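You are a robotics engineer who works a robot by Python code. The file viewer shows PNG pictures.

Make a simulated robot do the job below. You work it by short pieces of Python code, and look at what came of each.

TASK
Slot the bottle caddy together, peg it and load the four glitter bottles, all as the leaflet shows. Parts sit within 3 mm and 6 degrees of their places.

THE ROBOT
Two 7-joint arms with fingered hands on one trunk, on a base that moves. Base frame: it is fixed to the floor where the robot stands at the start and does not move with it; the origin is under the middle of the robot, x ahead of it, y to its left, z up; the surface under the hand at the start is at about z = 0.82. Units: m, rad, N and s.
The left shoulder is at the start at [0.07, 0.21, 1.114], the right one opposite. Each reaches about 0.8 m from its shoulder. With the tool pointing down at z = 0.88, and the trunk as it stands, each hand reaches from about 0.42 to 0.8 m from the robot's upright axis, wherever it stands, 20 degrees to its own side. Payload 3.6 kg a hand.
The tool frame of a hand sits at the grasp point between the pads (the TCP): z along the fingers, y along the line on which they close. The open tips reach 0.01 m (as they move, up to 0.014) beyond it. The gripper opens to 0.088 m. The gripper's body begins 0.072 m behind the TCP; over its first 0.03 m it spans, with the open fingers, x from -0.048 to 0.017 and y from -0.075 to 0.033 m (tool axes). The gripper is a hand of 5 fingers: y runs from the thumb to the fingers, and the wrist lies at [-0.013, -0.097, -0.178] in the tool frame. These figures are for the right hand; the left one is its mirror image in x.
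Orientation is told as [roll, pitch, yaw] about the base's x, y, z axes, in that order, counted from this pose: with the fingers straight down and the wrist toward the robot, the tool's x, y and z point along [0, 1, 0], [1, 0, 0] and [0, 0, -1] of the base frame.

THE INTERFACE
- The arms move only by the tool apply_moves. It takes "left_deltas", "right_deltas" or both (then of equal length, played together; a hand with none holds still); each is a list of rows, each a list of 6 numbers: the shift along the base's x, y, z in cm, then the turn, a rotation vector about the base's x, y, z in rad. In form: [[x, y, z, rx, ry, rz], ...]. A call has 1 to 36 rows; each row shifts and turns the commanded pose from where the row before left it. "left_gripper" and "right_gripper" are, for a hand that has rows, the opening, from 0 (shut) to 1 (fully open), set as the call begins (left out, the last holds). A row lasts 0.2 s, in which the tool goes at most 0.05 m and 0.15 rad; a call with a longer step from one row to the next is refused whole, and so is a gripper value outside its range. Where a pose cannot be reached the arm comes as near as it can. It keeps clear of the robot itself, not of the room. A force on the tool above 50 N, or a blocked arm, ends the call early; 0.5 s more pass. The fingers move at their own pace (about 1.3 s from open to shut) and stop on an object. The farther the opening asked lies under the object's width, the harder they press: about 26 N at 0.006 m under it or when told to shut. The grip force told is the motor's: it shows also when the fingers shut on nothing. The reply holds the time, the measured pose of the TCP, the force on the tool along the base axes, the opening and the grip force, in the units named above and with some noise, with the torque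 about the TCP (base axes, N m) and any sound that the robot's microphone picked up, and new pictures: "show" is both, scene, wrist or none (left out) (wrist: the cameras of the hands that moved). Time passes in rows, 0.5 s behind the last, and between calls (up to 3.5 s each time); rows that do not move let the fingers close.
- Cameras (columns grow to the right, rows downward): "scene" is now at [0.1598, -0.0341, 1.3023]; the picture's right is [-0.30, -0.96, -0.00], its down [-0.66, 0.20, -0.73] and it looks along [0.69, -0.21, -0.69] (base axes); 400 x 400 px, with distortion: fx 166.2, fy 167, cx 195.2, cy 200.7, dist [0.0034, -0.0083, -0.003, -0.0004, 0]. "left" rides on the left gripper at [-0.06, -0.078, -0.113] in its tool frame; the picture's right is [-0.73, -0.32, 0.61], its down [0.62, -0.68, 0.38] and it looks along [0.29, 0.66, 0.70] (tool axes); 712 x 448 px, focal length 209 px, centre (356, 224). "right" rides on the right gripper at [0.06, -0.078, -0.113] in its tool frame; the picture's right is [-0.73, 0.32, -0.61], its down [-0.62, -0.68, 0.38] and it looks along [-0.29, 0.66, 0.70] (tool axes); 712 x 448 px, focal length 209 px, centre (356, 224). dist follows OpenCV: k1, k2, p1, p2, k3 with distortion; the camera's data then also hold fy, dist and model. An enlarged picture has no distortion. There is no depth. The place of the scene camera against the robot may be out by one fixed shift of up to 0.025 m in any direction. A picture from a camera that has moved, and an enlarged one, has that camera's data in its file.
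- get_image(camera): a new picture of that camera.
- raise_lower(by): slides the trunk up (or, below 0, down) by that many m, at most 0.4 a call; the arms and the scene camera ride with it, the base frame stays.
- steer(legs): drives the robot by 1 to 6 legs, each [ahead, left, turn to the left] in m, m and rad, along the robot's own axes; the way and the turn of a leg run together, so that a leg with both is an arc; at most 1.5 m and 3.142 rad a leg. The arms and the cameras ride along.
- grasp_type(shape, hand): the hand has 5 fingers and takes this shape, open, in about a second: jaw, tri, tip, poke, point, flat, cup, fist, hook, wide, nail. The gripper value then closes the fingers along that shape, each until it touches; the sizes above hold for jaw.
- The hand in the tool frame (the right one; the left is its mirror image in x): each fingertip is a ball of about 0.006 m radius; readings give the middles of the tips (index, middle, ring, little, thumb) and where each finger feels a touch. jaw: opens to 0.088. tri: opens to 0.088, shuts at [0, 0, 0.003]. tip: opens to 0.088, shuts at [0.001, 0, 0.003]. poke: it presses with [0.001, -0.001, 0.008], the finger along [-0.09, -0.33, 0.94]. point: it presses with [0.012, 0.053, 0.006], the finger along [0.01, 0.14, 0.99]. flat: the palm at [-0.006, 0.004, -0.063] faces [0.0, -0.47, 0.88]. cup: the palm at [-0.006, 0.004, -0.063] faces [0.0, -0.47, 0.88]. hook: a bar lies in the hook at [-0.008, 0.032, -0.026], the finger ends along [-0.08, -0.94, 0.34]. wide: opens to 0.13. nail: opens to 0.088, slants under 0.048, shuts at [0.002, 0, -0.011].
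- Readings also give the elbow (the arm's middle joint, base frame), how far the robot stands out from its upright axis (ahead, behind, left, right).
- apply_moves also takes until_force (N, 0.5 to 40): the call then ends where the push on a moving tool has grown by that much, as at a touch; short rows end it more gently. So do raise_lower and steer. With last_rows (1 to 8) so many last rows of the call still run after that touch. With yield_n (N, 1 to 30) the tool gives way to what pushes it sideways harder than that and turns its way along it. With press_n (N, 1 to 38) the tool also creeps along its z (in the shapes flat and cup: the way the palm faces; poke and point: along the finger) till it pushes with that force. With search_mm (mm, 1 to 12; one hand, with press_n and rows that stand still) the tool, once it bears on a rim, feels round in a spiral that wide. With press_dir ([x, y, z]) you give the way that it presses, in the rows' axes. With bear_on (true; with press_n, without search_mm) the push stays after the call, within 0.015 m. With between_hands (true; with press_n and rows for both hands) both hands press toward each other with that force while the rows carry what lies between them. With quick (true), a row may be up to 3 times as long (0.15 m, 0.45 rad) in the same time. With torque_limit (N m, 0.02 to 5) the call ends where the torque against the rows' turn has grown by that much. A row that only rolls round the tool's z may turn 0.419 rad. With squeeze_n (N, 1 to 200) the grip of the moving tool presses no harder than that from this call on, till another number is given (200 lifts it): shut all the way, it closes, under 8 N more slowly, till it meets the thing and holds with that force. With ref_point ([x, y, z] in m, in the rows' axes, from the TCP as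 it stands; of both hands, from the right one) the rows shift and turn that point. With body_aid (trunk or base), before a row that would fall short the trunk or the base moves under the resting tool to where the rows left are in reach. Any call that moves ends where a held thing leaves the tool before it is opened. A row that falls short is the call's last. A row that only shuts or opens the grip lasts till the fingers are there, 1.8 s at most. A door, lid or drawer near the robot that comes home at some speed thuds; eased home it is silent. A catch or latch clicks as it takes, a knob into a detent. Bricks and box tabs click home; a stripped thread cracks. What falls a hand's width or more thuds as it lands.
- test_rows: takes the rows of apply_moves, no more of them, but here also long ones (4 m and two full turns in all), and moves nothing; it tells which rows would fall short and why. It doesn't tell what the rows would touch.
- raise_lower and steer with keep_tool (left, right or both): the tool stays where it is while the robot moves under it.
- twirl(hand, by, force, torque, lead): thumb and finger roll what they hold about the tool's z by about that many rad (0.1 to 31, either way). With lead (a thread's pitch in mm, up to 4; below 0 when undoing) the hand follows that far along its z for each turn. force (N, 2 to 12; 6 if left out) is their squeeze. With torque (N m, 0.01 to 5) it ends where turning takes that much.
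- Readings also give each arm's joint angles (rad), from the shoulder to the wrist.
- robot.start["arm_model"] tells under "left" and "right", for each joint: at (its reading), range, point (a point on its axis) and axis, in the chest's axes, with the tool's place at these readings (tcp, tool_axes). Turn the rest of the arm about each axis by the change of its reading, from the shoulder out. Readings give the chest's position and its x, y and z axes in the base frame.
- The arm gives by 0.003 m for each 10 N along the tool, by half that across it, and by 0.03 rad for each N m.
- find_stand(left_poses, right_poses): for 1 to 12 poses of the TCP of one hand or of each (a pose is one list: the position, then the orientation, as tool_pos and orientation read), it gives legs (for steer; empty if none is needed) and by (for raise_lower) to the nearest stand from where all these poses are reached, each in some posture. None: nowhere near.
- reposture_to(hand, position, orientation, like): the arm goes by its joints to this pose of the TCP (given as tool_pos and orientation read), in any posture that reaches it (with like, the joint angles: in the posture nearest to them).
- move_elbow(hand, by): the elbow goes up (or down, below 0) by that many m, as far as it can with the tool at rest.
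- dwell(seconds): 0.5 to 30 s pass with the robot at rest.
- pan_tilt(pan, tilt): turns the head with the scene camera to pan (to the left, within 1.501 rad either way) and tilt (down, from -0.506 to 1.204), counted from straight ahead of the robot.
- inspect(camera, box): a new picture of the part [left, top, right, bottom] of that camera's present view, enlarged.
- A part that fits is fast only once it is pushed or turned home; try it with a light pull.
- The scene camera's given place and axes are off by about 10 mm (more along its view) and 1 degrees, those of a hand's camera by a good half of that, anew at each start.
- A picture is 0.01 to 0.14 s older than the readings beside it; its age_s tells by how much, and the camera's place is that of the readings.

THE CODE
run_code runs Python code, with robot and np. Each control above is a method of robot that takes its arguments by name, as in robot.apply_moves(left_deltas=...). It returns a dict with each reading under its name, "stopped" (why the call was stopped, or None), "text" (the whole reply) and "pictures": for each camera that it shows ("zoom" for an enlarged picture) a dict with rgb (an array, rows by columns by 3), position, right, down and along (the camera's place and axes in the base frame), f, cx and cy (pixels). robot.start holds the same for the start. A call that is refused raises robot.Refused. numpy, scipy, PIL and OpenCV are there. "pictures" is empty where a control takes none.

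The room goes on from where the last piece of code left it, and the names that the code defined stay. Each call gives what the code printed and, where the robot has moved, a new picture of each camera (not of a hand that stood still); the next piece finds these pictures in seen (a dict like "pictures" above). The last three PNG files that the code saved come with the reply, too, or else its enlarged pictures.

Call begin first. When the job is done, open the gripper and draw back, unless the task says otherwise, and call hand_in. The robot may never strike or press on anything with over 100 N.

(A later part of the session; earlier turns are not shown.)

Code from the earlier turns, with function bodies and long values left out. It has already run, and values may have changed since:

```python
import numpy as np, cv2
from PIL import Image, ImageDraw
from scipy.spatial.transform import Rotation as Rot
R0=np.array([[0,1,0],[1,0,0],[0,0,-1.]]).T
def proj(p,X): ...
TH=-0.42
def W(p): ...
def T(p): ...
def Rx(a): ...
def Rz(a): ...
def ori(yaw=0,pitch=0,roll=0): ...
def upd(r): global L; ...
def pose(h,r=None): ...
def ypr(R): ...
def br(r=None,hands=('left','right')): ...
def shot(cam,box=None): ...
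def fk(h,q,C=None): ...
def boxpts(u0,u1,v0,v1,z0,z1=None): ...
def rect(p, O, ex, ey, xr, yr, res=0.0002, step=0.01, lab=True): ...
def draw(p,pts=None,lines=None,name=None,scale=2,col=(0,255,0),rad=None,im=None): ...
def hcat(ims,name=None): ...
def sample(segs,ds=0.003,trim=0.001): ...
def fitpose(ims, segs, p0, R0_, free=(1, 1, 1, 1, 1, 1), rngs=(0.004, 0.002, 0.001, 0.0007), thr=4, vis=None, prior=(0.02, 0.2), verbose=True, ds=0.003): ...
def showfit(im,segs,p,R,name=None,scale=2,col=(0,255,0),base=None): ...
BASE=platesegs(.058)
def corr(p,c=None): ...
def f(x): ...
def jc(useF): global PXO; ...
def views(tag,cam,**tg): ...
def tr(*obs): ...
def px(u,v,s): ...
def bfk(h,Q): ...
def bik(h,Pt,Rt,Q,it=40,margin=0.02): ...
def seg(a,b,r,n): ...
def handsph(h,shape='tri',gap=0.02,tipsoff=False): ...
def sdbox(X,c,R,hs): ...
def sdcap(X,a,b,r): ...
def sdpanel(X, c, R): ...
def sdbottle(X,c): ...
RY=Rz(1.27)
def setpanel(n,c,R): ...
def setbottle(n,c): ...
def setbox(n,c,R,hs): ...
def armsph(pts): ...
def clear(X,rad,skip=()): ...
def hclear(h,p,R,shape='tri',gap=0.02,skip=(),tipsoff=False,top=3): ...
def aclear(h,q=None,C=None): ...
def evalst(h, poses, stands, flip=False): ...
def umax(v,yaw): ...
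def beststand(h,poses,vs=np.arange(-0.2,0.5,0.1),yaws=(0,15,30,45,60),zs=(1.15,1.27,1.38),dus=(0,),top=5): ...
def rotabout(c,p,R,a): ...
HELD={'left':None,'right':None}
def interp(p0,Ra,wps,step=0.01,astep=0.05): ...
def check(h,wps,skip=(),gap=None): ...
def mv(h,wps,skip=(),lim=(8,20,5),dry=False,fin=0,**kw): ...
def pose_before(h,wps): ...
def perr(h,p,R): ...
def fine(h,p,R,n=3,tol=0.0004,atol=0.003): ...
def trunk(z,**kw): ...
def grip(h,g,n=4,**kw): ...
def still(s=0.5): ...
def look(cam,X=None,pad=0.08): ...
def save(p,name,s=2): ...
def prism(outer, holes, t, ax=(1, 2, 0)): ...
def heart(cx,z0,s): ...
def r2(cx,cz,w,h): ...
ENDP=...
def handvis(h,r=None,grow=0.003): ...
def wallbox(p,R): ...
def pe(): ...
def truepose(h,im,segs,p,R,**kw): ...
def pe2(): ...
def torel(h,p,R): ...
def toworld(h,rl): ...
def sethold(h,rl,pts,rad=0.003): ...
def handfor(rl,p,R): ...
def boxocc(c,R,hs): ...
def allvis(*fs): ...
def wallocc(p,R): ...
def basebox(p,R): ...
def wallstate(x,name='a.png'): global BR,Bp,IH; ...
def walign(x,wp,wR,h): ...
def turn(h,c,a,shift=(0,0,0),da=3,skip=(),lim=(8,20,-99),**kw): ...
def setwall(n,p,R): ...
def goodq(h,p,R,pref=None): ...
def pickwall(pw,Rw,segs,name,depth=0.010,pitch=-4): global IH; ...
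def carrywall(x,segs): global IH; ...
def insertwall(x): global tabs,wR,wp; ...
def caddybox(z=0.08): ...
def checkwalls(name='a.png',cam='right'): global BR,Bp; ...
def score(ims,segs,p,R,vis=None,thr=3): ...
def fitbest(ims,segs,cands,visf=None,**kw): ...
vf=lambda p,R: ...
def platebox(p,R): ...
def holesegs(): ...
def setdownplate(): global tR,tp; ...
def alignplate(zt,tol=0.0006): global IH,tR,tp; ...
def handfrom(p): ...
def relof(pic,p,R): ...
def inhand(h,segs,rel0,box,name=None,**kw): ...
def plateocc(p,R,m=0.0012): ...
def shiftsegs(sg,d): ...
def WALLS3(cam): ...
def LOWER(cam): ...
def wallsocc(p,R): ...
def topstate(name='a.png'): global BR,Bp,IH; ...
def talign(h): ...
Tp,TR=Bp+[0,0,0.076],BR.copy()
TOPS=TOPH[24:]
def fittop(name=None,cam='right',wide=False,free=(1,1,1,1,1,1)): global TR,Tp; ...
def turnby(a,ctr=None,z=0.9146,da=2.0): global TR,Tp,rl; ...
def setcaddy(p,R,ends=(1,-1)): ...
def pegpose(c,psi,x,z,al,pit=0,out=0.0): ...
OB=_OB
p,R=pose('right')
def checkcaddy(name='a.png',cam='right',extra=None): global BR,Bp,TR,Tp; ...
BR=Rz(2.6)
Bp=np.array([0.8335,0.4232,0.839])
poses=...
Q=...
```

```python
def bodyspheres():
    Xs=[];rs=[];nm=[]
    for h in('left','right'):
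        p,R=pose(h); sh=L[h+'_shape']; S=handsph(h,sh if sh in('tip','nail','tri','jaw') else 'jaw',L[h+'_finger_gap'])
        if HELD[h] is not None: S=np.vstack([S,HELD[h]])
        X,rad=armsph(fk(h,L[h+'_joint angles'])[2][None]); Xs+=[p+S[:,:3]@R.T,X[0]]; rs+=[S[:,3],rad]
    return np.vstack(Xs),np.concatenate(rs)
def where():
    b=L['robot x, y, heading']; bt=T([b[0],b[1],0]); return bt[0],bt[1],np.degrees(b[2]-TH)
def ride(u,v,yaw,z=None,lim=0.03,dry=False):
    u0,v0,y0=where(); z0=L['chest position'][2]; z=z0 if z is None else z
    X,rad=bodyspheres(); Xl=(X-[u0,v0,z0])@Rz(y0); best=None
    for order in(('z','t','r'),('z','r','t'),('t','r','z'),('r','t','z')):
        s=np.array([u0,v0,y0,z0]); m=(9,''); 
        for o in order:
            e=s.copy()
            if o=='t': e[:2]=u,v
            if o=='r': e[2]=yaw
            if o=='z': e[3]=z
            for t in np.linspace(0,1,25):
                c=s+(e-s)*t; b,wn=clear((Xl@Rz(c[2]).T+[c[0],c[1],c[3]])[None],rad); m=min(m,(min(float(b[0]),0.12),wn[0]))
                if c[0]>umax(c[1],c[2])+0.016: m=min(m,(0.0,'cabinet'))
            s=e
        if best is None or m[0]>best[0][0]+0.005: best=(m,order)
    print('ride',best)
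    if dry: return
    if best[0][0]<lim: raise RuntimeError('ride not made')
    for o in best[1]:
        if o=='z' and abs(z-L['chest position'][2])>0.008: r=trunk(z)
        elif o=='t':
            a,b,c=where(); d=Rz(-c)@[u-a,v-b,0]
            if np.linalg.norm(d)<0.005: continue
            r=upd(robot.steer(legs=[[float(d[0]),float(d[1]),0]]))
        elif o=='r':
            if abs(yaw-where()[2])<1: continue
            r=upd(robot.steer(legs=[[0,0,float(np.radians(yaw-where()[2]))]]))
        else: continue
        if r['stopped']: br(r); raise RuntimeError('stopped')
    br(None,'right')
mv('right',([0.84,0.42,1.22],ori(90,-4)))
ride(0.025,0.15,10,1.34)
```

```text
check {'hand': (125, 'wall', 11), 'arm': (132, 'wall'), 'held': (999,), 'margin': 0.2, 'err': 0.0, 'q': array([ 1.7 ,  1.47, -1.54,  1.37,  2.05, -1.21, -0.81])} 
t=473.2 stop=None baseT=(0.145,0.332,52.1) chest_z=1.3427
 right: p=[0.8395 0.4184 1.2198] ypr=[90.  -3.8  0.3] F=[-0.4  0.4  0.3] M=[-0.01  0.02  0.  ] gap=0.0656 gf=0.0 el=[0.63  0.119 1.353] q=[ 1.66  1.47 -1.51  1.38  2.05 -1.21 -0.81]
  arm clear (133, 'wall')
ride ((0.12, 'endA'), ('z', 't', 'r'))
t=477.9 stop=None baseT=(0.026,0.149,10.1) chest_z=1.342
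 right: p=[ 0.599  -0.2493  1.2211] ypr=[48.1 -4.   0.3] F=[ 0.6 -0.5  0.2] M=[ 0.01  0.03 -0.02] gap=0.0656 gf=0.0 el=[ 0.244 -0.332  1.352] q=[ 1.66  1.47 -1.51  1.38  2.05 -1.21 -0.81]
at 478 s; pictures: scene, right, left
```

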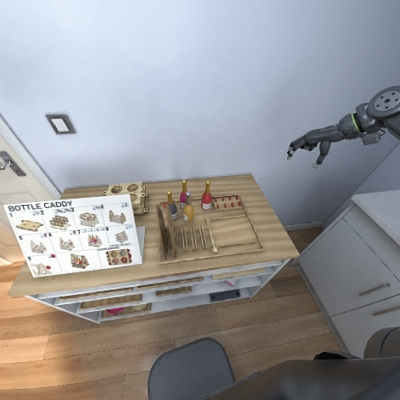

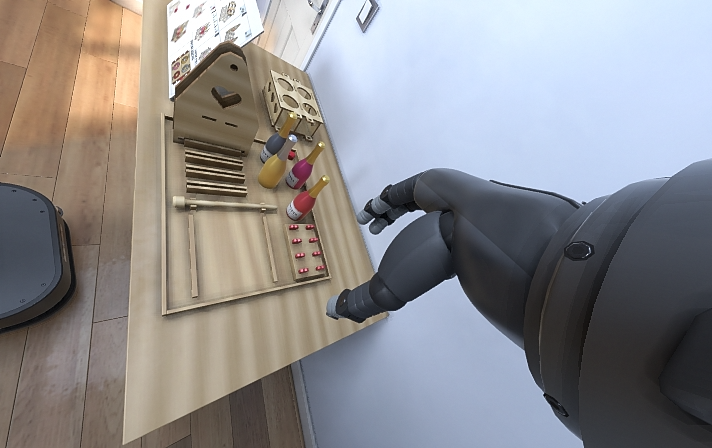

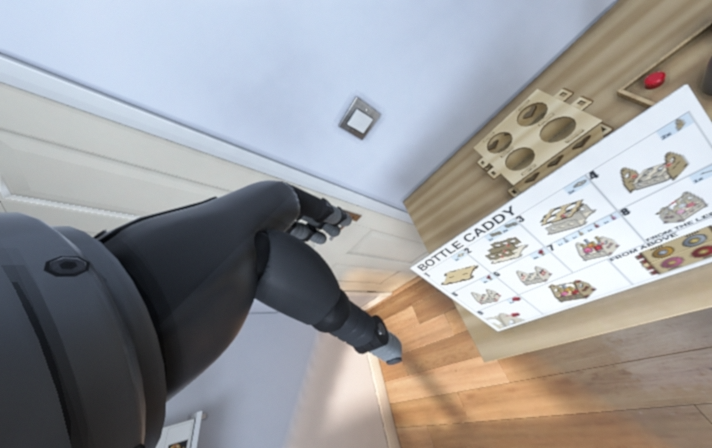

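```python
import inspect as _i, os
print(os.listdir('/workdir/runs')[-5:], os.listdir('/workdir/pics')[:30])
br()
s=look('scene'); save(s,'a.png',2.5); r_=look('right'); save(r_,'b.png',2)
print(OB.keys())
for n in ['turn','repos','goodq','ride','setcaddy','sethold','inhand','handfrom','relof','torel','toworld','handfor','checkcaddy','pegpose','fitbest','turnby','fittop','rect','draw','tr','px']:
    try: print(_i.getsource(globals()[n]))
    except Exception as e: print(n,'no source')
```

```text
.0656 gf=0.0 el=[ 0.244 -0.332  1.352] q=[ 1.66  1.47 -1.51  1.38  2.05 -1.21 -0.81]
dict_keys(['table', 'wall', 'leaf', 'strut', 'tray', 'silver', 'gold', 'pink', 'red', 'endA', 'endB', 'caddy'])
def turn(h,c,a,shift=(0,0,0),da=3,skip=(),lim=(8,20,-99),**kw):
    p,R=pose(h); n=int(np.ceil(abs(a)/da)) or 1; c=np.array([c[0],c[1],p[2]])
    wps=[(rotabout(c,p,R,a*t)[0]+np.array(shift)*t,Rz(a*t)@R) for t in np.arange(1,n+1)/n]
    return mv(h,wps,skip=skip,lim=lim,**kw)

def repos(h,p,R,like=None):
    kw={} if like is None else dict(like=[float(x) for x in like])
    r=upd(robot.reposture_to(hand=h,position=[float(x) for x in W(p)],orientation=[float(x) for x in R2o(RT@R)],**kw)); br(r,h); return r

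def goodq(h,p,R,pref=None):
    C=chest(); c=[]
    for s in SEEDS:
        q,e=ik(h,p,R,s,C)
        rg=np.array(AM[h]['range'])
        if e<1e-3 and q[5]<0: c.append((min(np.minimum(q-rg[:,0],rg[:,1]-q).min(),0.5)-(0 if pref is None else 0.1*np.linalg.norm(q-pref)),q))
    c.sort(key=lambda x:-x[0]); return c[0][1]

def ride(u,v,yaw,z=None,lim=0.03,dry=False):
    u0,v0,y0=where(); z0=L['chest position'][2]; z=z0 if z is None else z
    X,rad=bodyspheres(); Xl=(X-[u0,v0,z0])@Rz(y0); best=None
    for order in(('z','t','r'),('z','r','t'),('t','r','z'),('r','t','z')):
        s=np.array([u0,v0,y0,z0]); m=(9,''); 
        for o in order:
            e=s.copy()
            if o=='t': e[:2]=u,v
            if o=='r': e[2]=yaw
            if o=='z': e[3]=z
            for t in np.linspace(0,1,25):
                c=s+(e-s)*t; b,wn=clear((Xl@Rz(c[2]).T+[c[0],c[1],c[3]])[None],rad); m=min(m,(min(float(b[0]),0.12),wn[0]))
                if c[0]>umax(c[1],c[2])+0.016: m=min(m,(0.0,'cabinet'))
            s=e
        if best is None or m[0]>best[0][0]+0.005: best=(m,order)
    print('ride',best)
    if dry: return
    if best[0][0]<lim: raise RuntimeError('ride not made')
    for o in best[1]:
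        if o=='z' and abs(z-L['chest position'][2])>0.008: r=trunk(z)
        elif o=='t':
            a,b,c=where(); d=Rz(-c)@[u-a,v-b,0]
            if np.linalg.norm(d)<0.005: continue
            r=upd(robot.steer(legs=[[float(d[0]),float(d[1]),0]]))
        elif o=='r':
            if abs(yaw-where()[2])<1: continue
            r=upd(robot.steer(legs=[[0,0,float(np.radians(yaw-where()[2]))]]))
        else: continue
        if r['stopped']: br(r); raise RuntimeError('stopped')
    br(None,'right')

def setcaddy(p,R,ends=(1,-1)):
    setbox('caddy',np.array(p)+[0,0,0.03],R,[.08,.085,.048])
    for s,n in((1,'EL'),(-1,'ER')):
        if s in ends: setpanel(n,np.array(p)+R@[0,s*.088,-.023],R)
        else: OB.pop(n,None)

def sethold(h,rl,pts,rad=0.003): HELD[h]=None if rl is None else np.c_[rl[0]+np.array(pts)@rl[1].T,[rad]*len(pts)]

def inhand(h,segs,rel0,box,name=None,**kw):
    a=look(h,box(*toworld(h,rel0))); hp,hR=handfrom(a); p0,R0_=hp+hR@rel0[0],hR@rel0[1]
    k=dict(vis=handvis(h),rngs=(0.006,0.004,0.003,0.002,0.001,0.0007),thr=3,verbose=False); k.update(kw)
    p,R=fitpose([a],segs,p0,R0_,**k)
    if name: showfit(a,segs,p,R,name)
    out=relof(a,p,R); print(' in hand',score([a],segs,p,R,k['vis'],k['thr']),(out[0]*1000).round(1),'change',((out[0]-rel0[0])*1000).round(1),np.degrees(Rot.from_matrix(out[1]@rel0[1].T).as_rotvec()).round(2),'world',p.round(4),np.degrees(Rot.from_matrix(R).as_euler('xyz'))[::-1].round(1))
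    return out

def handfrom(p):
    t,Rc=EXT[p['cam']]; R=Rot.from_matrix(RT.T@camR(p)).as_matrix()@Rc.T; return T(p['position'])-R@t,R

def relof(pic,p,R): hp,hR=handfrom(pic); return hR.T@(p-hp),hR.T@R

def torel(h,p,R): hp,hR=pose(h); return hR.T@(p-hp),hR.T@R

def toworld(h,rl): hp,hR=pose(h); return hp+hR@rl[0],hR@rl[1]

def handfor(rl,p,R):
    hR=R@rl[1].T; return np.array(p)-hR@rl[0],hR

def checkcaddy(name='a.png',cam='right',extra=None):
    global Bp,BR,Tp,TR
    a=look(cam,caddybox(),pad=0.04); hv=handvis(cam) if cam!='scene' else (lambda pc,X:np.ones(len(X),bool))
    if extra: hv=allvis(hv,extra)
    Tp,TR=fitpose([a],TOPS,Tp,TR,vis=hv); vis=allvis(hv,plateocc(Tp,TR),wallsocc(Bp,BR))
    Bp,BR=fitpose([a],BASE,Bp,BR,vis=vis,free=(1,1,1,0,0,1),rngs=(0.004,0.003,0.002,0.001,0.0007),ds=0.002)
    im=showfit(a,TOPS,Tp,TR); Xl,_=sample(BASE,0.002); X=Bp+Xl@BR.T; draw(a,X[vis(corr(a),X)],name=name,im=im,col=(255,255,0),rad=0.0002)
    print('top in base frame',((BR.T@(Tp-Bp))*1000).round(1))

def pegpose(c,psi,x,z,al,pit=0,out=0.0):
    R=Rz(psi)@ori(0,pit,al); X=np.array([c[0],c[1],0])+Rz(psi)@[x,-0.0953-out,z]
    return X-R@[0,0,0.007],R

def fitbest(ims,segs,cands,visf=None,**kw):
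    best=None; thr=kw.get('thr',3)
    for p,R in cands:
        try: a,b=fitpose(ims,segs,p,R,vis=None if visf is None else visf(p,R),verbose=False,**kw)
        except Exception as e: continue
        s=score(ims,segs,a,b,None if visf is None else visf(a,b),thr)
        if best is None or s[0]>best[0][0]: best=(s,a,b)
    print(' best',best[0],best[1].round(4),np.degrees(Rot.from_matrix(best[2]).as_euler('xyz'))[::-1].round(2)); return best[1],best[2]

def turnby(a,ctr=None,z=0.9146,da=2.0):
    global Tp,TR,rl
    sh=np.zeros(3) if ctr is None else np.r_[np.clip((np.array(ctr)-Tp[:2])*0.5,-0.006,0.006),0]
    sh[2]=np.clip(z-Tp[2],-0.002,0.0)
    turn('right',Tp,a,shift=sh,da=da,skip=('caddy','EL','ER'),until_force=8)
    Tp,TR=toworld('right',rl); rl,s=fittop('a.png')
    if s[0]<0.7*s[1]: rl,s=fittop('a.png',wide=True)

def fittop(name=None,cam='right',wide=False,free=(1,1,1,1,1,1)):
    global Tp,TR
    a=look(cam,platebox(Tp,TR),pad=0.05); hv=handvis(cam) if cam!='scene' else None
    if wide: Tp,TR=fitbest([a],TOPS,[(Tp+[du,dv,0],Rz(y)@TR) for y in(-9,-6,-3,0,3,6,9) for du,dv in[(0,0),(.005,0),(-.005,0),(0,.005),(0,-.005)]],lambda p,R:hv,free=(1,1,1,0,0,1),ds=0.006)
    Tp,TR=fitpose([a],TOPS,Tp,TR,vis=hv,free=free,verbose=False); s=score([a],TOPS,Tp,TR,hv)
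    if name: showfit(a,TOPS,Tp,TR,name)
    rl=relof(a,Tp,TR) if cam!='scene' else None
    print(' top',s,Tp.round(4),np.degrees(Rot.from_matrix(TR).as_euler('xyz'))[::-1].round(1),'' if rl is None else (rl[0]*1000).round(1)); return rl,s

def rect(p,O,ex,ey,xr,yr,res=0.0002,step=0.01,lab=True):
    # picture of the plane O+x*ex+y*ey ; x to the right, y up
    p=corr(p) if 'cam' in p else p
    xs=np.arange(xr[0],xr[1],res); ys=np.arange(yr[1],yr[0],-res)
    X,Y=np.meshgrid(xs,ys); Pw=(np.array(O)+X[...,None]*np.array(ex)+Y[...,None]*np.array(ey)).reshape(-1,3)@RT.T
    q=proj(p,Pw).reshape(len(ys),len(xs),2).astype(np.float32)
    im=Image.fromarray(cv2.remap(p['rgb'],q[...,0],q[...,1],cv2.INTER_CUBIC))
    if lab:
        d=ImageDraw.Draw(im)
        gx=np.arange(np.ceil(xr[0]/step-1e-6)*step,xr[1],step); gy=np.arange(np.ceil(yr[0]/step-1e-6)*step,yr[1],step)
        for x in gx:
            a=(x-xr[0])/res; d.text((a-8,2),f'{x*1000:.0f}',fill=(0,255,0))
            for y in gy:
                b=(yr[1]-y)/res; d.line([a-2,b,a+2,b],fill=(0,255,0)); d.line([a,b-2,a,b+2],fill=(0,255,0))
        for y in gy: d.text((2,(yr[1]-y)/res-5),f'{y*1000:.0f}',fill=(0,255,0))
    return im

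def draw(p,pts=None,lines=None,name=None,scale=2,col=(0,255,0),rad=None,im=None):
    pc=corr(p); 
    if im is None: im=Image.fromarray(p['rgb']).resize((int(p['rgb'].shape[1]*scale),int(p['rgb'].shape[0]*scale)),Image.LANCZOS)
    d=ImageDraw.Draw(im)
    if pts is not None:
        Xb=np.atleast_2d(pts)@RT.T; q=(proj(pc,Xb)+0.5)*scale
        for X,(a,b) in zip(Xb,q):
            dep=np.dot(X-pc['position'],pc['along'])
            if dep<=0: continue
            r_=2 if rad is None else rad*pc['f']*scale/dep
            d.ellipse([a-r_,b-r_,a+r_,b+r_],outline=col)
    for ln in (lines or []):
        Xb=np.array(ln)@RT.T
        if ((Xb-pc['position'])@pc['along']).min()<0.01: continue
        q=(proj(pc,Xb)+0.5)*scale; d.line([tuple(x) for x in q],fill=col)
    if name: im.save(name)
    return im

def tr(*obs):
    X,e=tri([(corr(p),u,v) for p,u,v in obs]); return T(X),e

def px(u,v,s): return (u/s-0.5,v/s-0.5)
at 478 s; pictures: a.png, b.png
```

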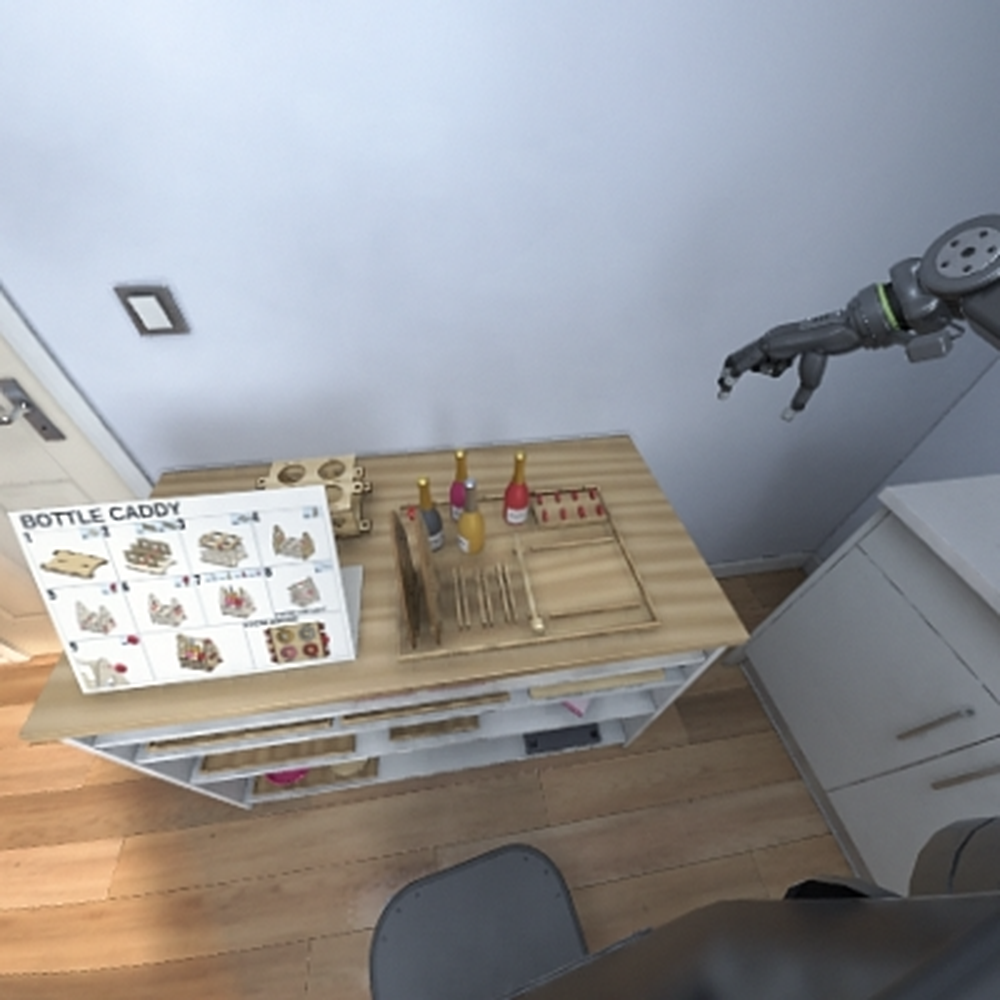

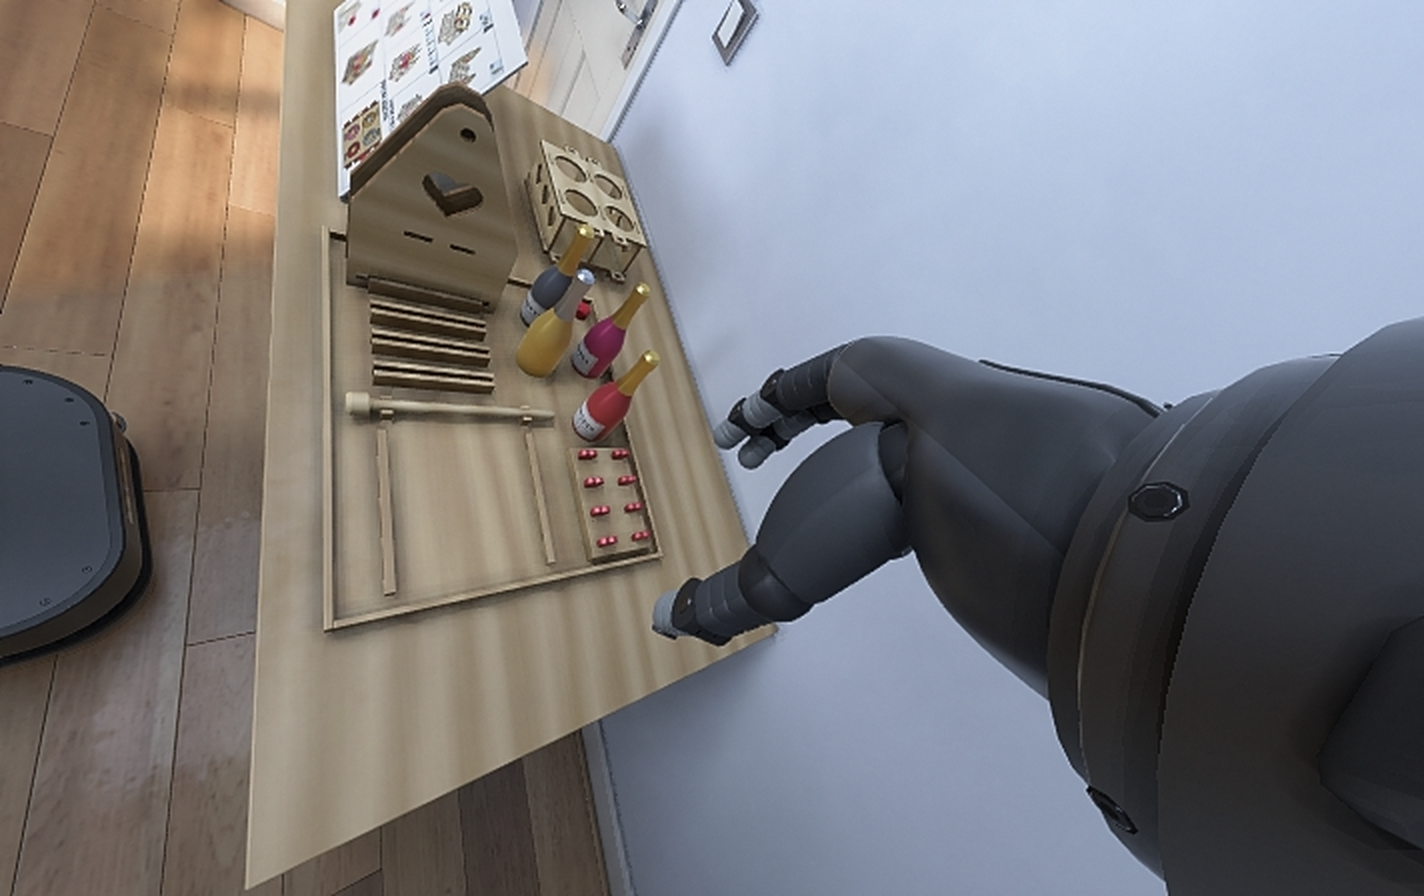

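```python
z1=shot('scene',[0,190,150,285]); save(z1,'a.png',1.5); print(z1['rgb'].shape)
z2=look('right',boxpts(0.5,0.68,0.17,0.24,0.82,1.08),pad=0.05); save(z2,'b.png',1.5)
print(os.listdir('/workdir/pics')[:50])
```

```text
(400, 400, 3)
[]
at 478 s; pictures: a.png, b.png
```

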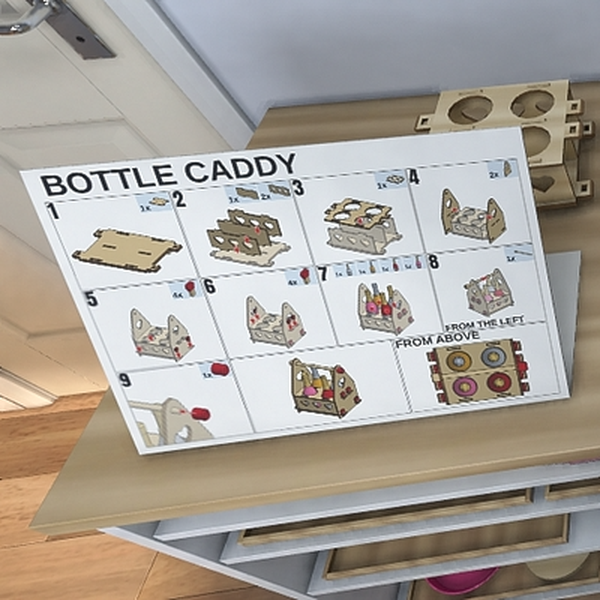

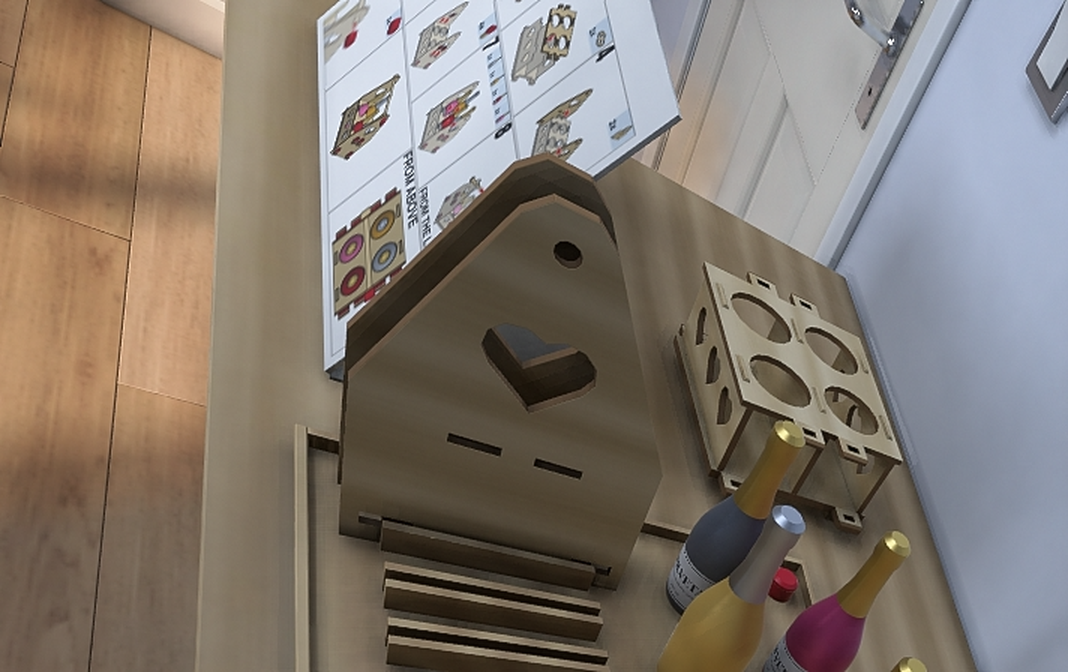

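```python
h='right'
pA,RA=fitpose([z2],ENDP,np.array([0.5885,0.1845,0.823]),RY,vis=None,thr=3)
showfit(z2,ENDP,pA,RA,'a.png',1.5)
Rg=ori(91.3,-4,0); pg=np.array([0.5885,0.1845,1.13])
print(goodq(h,pg,Rg).round(2))
mv(h,[([0.59,0.0,1.2],ori(75,-4,0)),(pg,Rg)],dry=True)
```

```text
fit p [0.5878 0.1843 0.8223] ypr [ 1.19  0.04 -2.11] n [(280, 374)] med 0.209 sd [0.07 0.2  0.28 0.11 0.04 0.1 ]
[ 1.54  0.62 -1.65  1.44  2.04 -0.91 -0.78]
check {'hand': (48, 'endB', 23), 'arm': (207, 'endA'), 'held': (999,), 'margin': 0.21, 'err': 0.0002, 'q': array([ 1.5 ,  0.63, -1.58,  1.46,  1.98, -0.94, -0.75])}
at 478 s; pictures: scene, a.png
```

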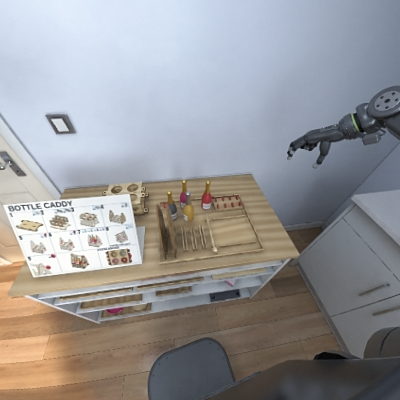

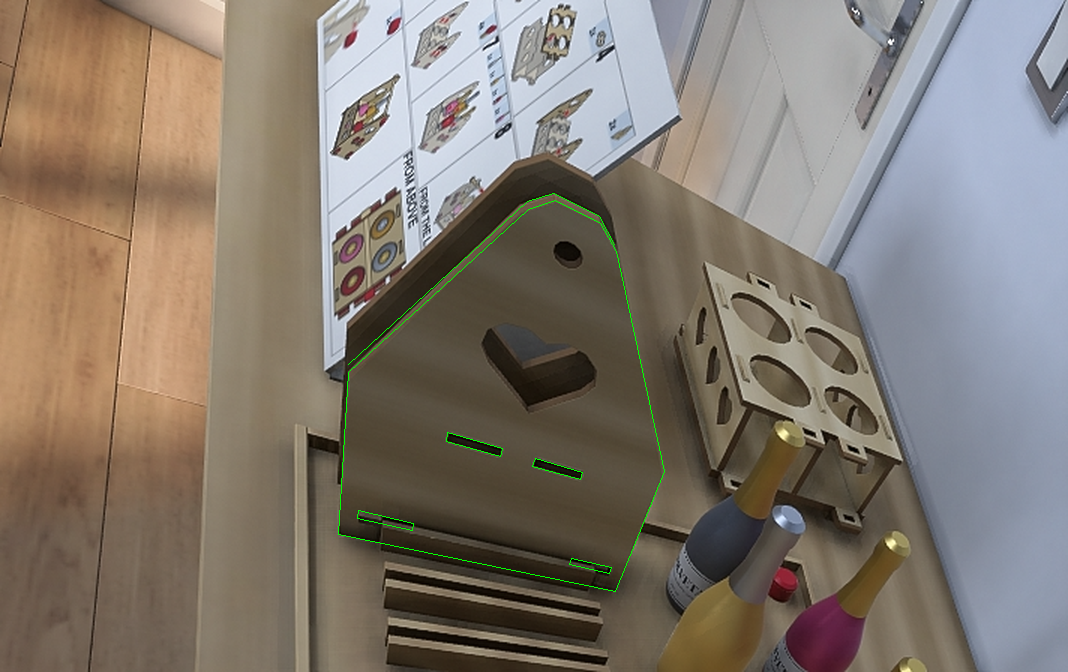

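```python
setpanel('endA',pA,RA)
pg=np.array([0.585,0.19,1.115])
mv(h,[([0.59,0.0,1.2],ori(75,-4,0)),([0.585,0.19,1.16],Rg)],grip=0.3)
mv(h,(pg,Rg))
a=look('right',boxpts(0.5,0.68,0.17,0.24,0.82,1.08),pad=0.05)
pA,RA=fitpose([a],ENDP,pA,RA,vis=handvis(h),thr=3)
showfit(a,ENDP,pA,RA,'a.png',2)
save(a,'b.png',2)
```

```text
check {'hand': (78, 'endB', 23), 'arm': (236, 'endA'), 'held': (999,), 'margin': 0.21, 'err': 0.0002, 'q': array([ 1.55,  0.62, -1.57,  1.48,  1.99, -0.97, -0.7 ])} 
t=482.2 stop=None baseT=(0.026,0.149,10.1) chest_z=1.3404
 right: p=[0.5849 0.1932 1.1593] ypr=[91.2 -3.7  0.1] F=[-0.3  0.3  0.5] M=[ 0.02 -0.    0.03] gap=0.025 gf=0.1 el=[ 0.42  -0.151  1.337] q=[ 1.56  0.62 -1.57  1.48  1.99 -0.97 -0.69]
  arm clear (236, 'endA')
check {'hand': (33, 'endA', 40), 'arm': (197, 'endA'), 'held': (999,), 'margin': 0.45, 'err': 0.0001, 'q': array([ 1.47,  0.63, -1.59,  1.47,  1.97, -0.91, -0.75])} 
t=483.2 stop=None baseT=(0.026,0.149,10.1) chest_z=1.3405
 right: p=[0.5848 0.1887 1.1154] ypr=[91.2 -4.2 -0.1] F=[-0.1  0.2  0.1] M=[-0.02 -0.03 -0.02] gap=0.025 gf=0.0 el=[ 0.418 -0.155  1.31 ] q=[ 1.46  0.63 -1.58  1.48  1.95 -0.91 -0.74]
  arm clear (198, 'endA')
 fit p [0.588  0.183  0.8205] ypr [ 1.57  0.41 -3.08] n [(311, 374)] med 0.23 sd [0.11 0.08 0.34 0.06 0.08 0.07]
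at 483 s; pictures: scene, right, left, a.png, b.png
```

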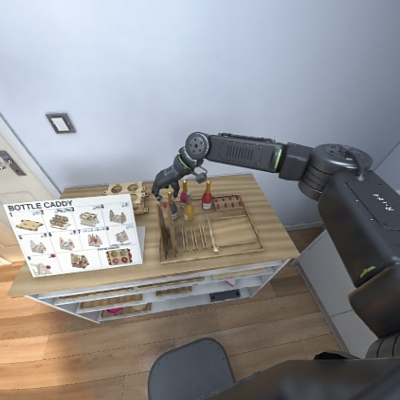

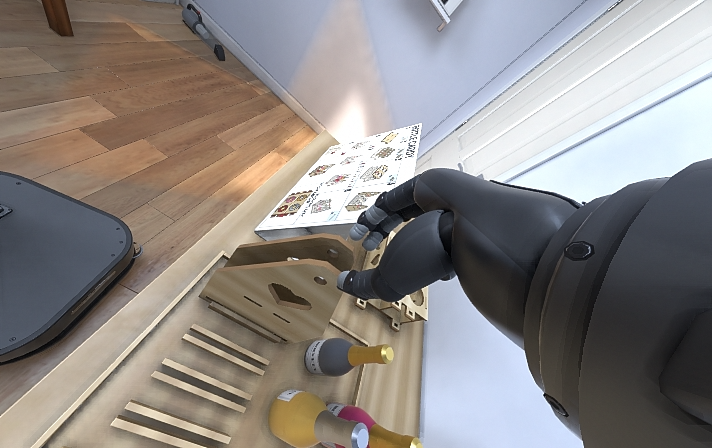

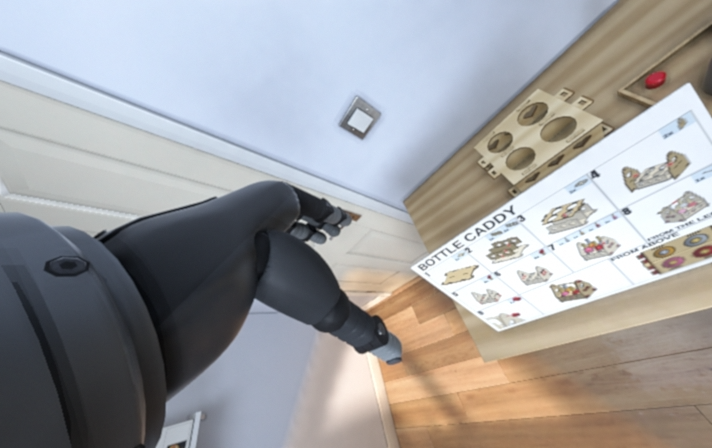

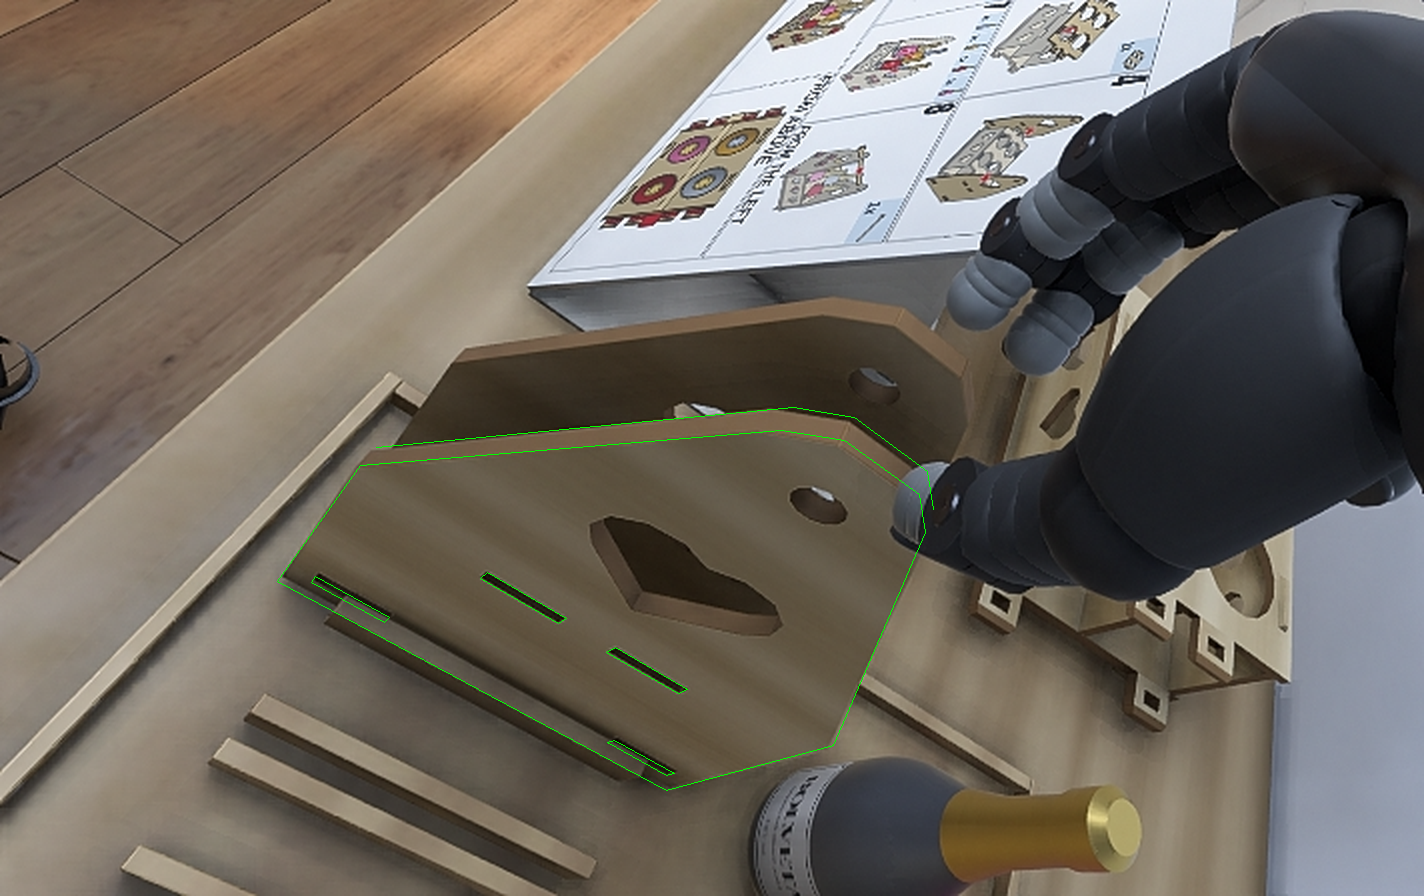

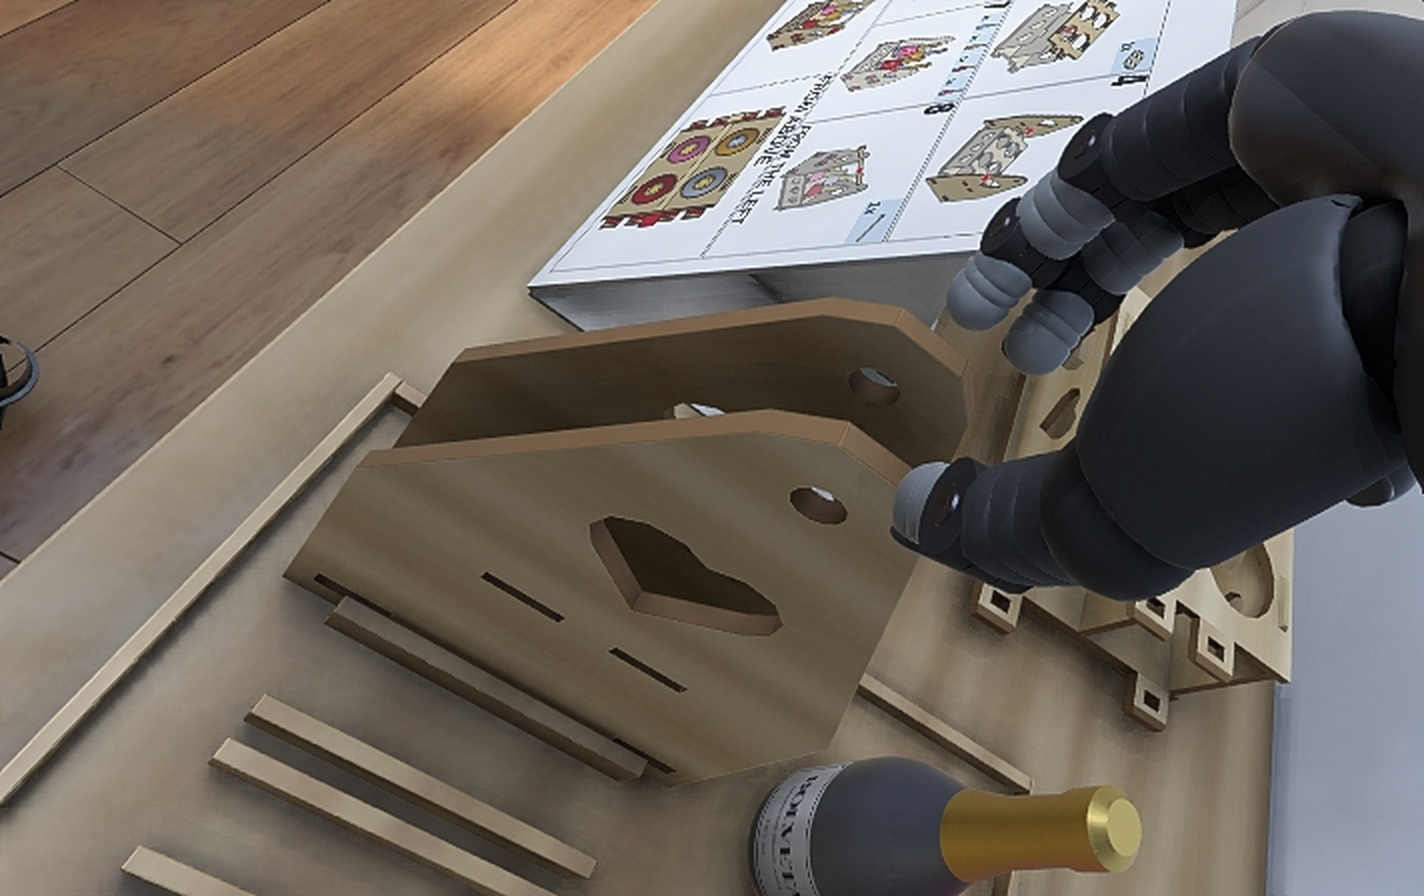

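```python
im1=rect(a,pA+RA@[0,-.003,0],RA[:,0],RA[:,2],(-.09,.09),(-.01,.26),res=0.00025)
p1,R1=fitpose([z2],ENDP,pA,RA,thr=3)
im2=rect(z2,p1+R1@[0,-.003,0],R1[:,0],R1[:,2],(-.09,.09),(-.01,.26),res=0.00025)
hcat([im1,im2],'a.png'); zA=a
```

```text
fit p [0.5872 0.1799 0.82  ] ypr [ 2.03  0.91 -5.73] n [(305, 370)] med 0.427 sd [0.1  0.29 0.32 0.11 0.04 0.1 ]
at 483 s; pictures: a.png
```

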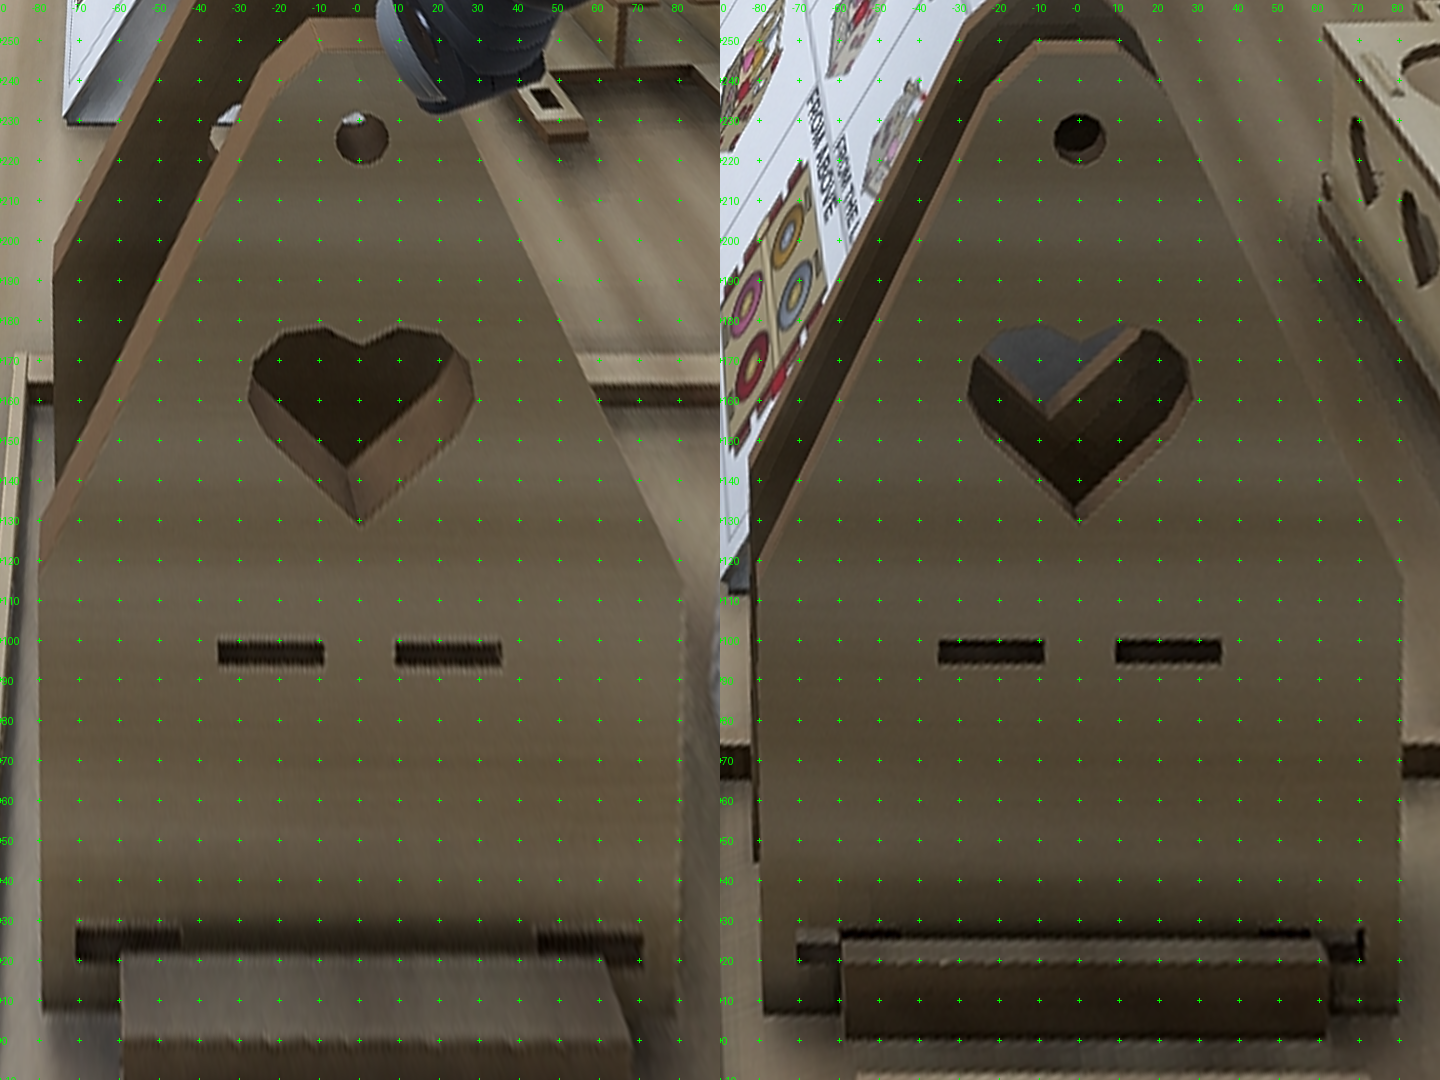

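```python
def r2px(pic,p,R,x,y,x0=-.09,y1=.26,res=.00025,off=0):
    X=p+R@[x0+(x-off)*res,-.003,y1-y*res]; return proj(corr(pic),W(X))[0]
pp={'bl':((42,1012),(763,1013)),'br':((677,1013),(1399,1014)),'ls':((76,945),(797,945)),'rs':((644,946),(1364,946)),
'u1':((218,653),(938,652)),'u2':((325,653),(1045,652)),'u3':((395,653),(1115,652)),'u4':((502,653),(1222,652)),
'tip':((360,526),(1078,521)),'notch':((361,343),(1079,339)),'hole':((362,139),(1080,139)),'sl':((39,574),(757,578)),'sr':((686,578),(1405,580)),'tsl':((275,93),(993,96)),'tl':((318,50),(1037,53)),
'hl':((247,398),(966,396)),'hr':((474,398),(1194,396))}
X3={};OBS={}
for k,(u,v) in pp.items():
    o1=r2px(zA,pA,RA,*u); o2=r2px(z2,p1,R1,*v,off=720); OBS[k]=(o1,o2)
    X3[k],e=tr((zA,*o1),(z2,*o2)); print(k,X3[k].round(4),e)
A_=np.array(list(X3.values())); c=A_.mean(0); n=np.linalg.svd(A_-c)[2][2]; n*=np.sign(n[1])
ex=X3['rs']-X3['ls']+X3['sr']-X3['sl']; ex-=n*(ex@n); ex/=np.linalg.norm(ex); ez=np.cross(ex,n); Rn=np.c_[ex,n,ez]; o=(X3['bl']+X3['br'])/2
print(np.degrees(Rot.from_matrix(Rn).as_euler('xyz'))[::-1],o)
for k in X3: print(k,((X3[k]-o)@Rn*1000).round(1))
```

```text
bl [0.5084 0.1792 0.8234] [0.0, 0.0]
br [0.6686 0.1835 0.8222] [0.3, 0.3]
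ls [0.5171 0.1801 0.8416] [0.0, 0.0]
rs [0.6597 0.1839 0.8405] [0.5, 0.5]
u1 [0.5529 0.1839 0.9187] [0.1, 0.1]
u2 [0.5795 0.1846 0.9185] [0.1, 0.1]
u3 [0.5969 0.1851 0.9183] [0.1, 0.1]
u4 [0.6235 0.1858 0.9181] [0.2, 0.2]
tip [0.5877 0.1855 0.953 ] [0.2, 0.2]
notch [0.5878 0.1872 0.9998] [0.0, 0.0]
hole [0.588  0.1894 1.0503] [0.0, 0.0]
sl [0.5082 0.184  0.9378] [0.3, 0.3]
sr [0.6691 0.188  0.9365] [0.5, 0.5]
tsl [0.567  0.1898 1.0612] [0.1, 0.1]
tl [0.5776 0.1905 1.0718] [0.0, 0.0]
hl [0.56   0.1863 0.9852] [0.1, 0.1]
hr [0.6161 0.1879 0.9845] [0.1, 0.1]
[ 1.4907  0.4537 -2.0821] [0.5885 0.1814 0.8228]
bl [-80.1  -0.1  -0. ]
br [80.1  0.1  0. ]
ls [-71.5  -0.1  18.2]
rs [71.2 -0.  18.3]
u1 [-36.3  -0.1  95.7]
u2 [-9.6 -0.  95.7]
u3 [ 7.8  0.  95.7]
u4 [34.4  0.  95.7]
tip [ -1.7  -0.6 130.2]
notch [ -2.   -0.6 177.1]
hole [ -2.   -0.2 227.7]
sl [-81.1   0.6 114.5]
sr [ 79.8   0.3 114.4]
tsl [-23.2   0.3 238.4]
tl [-12.6   0.3 249.1]
hl [-29.6  -0.3 162.3]
hr [ 26.5  -0.1 162.1]
at 483 s; pictures: none, as the robot has not moved
```

```python
EOUT=[(-.08,0),(.08,0),(.08,.114),(.0212,.238),(.0105,.2485),(-.0105,.2485),(-.0212,.238),(-.08,.114)]
hp=[(0,130),(23,152),(28,162),(27.3,170.5),(21,178.5),(10,182),(0,177)]; hp=hp+[(-x,z) for x,z in hp[-2:0:-1]]
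EH=[(x/1000,z/1000) for x,z in hp]; EC=[(.0065*np.cos(t),.227+.0065*np.sin(t)) for t in np.linspace(0,2*np.pi,13)[:-1]]
ENDP=prism(EOUT,[r2(x,.095,.0266,.0066) for x in(-.022,.022)]+[r2(x,.019,.0266,.0066) for x in(-.058,.058)]+[EH,EC],.006,ax=(0,2,1))
Rn=Rz(1.49)@Rx(-2.08); pA,RA=fitpose([zA,z2],ENDP,o+Rn@[0,.003,0],Rn,thr=3,rngs=(.002,.001,.0007))
ims=[]
for pic in (zA,z2):
    im=rect(pic,pA+RA@[0,-.003,0],RA[:,0],RA[:,2],(-.09,.09),(-.01,.26),res=0.00025,lab=False); d=ImageDraw.Draw(im)
    for poly in [EOUT,EH,EC]+[r2(x,.095,.0266,.0066) for x in(-.022,.022)]+[r2(x,.019,.0266,.0066) for x in(-.058,.058)]:
        d.line([((x+.09)*4000,(.26-z)*4000) for x,z in poly+poly[:1]],fill=(0,255,0))
    ims.append(im)
hcat(ims,'a.png')
pB,RB=fitbest([zA],ENDP,[(np.array([0.5875,0.2265,0.823]),Rz(1.3)@Rx(a_)) for a_ in(-3,-2,-1,0,1,2)],lambda p,R:(lambda pc,X:X[:,2]>1.0),free=(1,1,0,0,0,0),thr=3)
showfit(zA,ENDP,pB,RB,'b.png')
```

```text
fit p [0.5879 0.1841 0.8235] ypr [ 1.29  0.01 -2.15] n [(363, 430), (352, 430)] med 0.175 sd [0.05 0.06 0.07 0.03 0.02 0.04]
 best (81, 118) [0.5874 0.2268 0.823 ] [1.3 0.  0. ]
at 483 s; pictures: a.png, b.png
```

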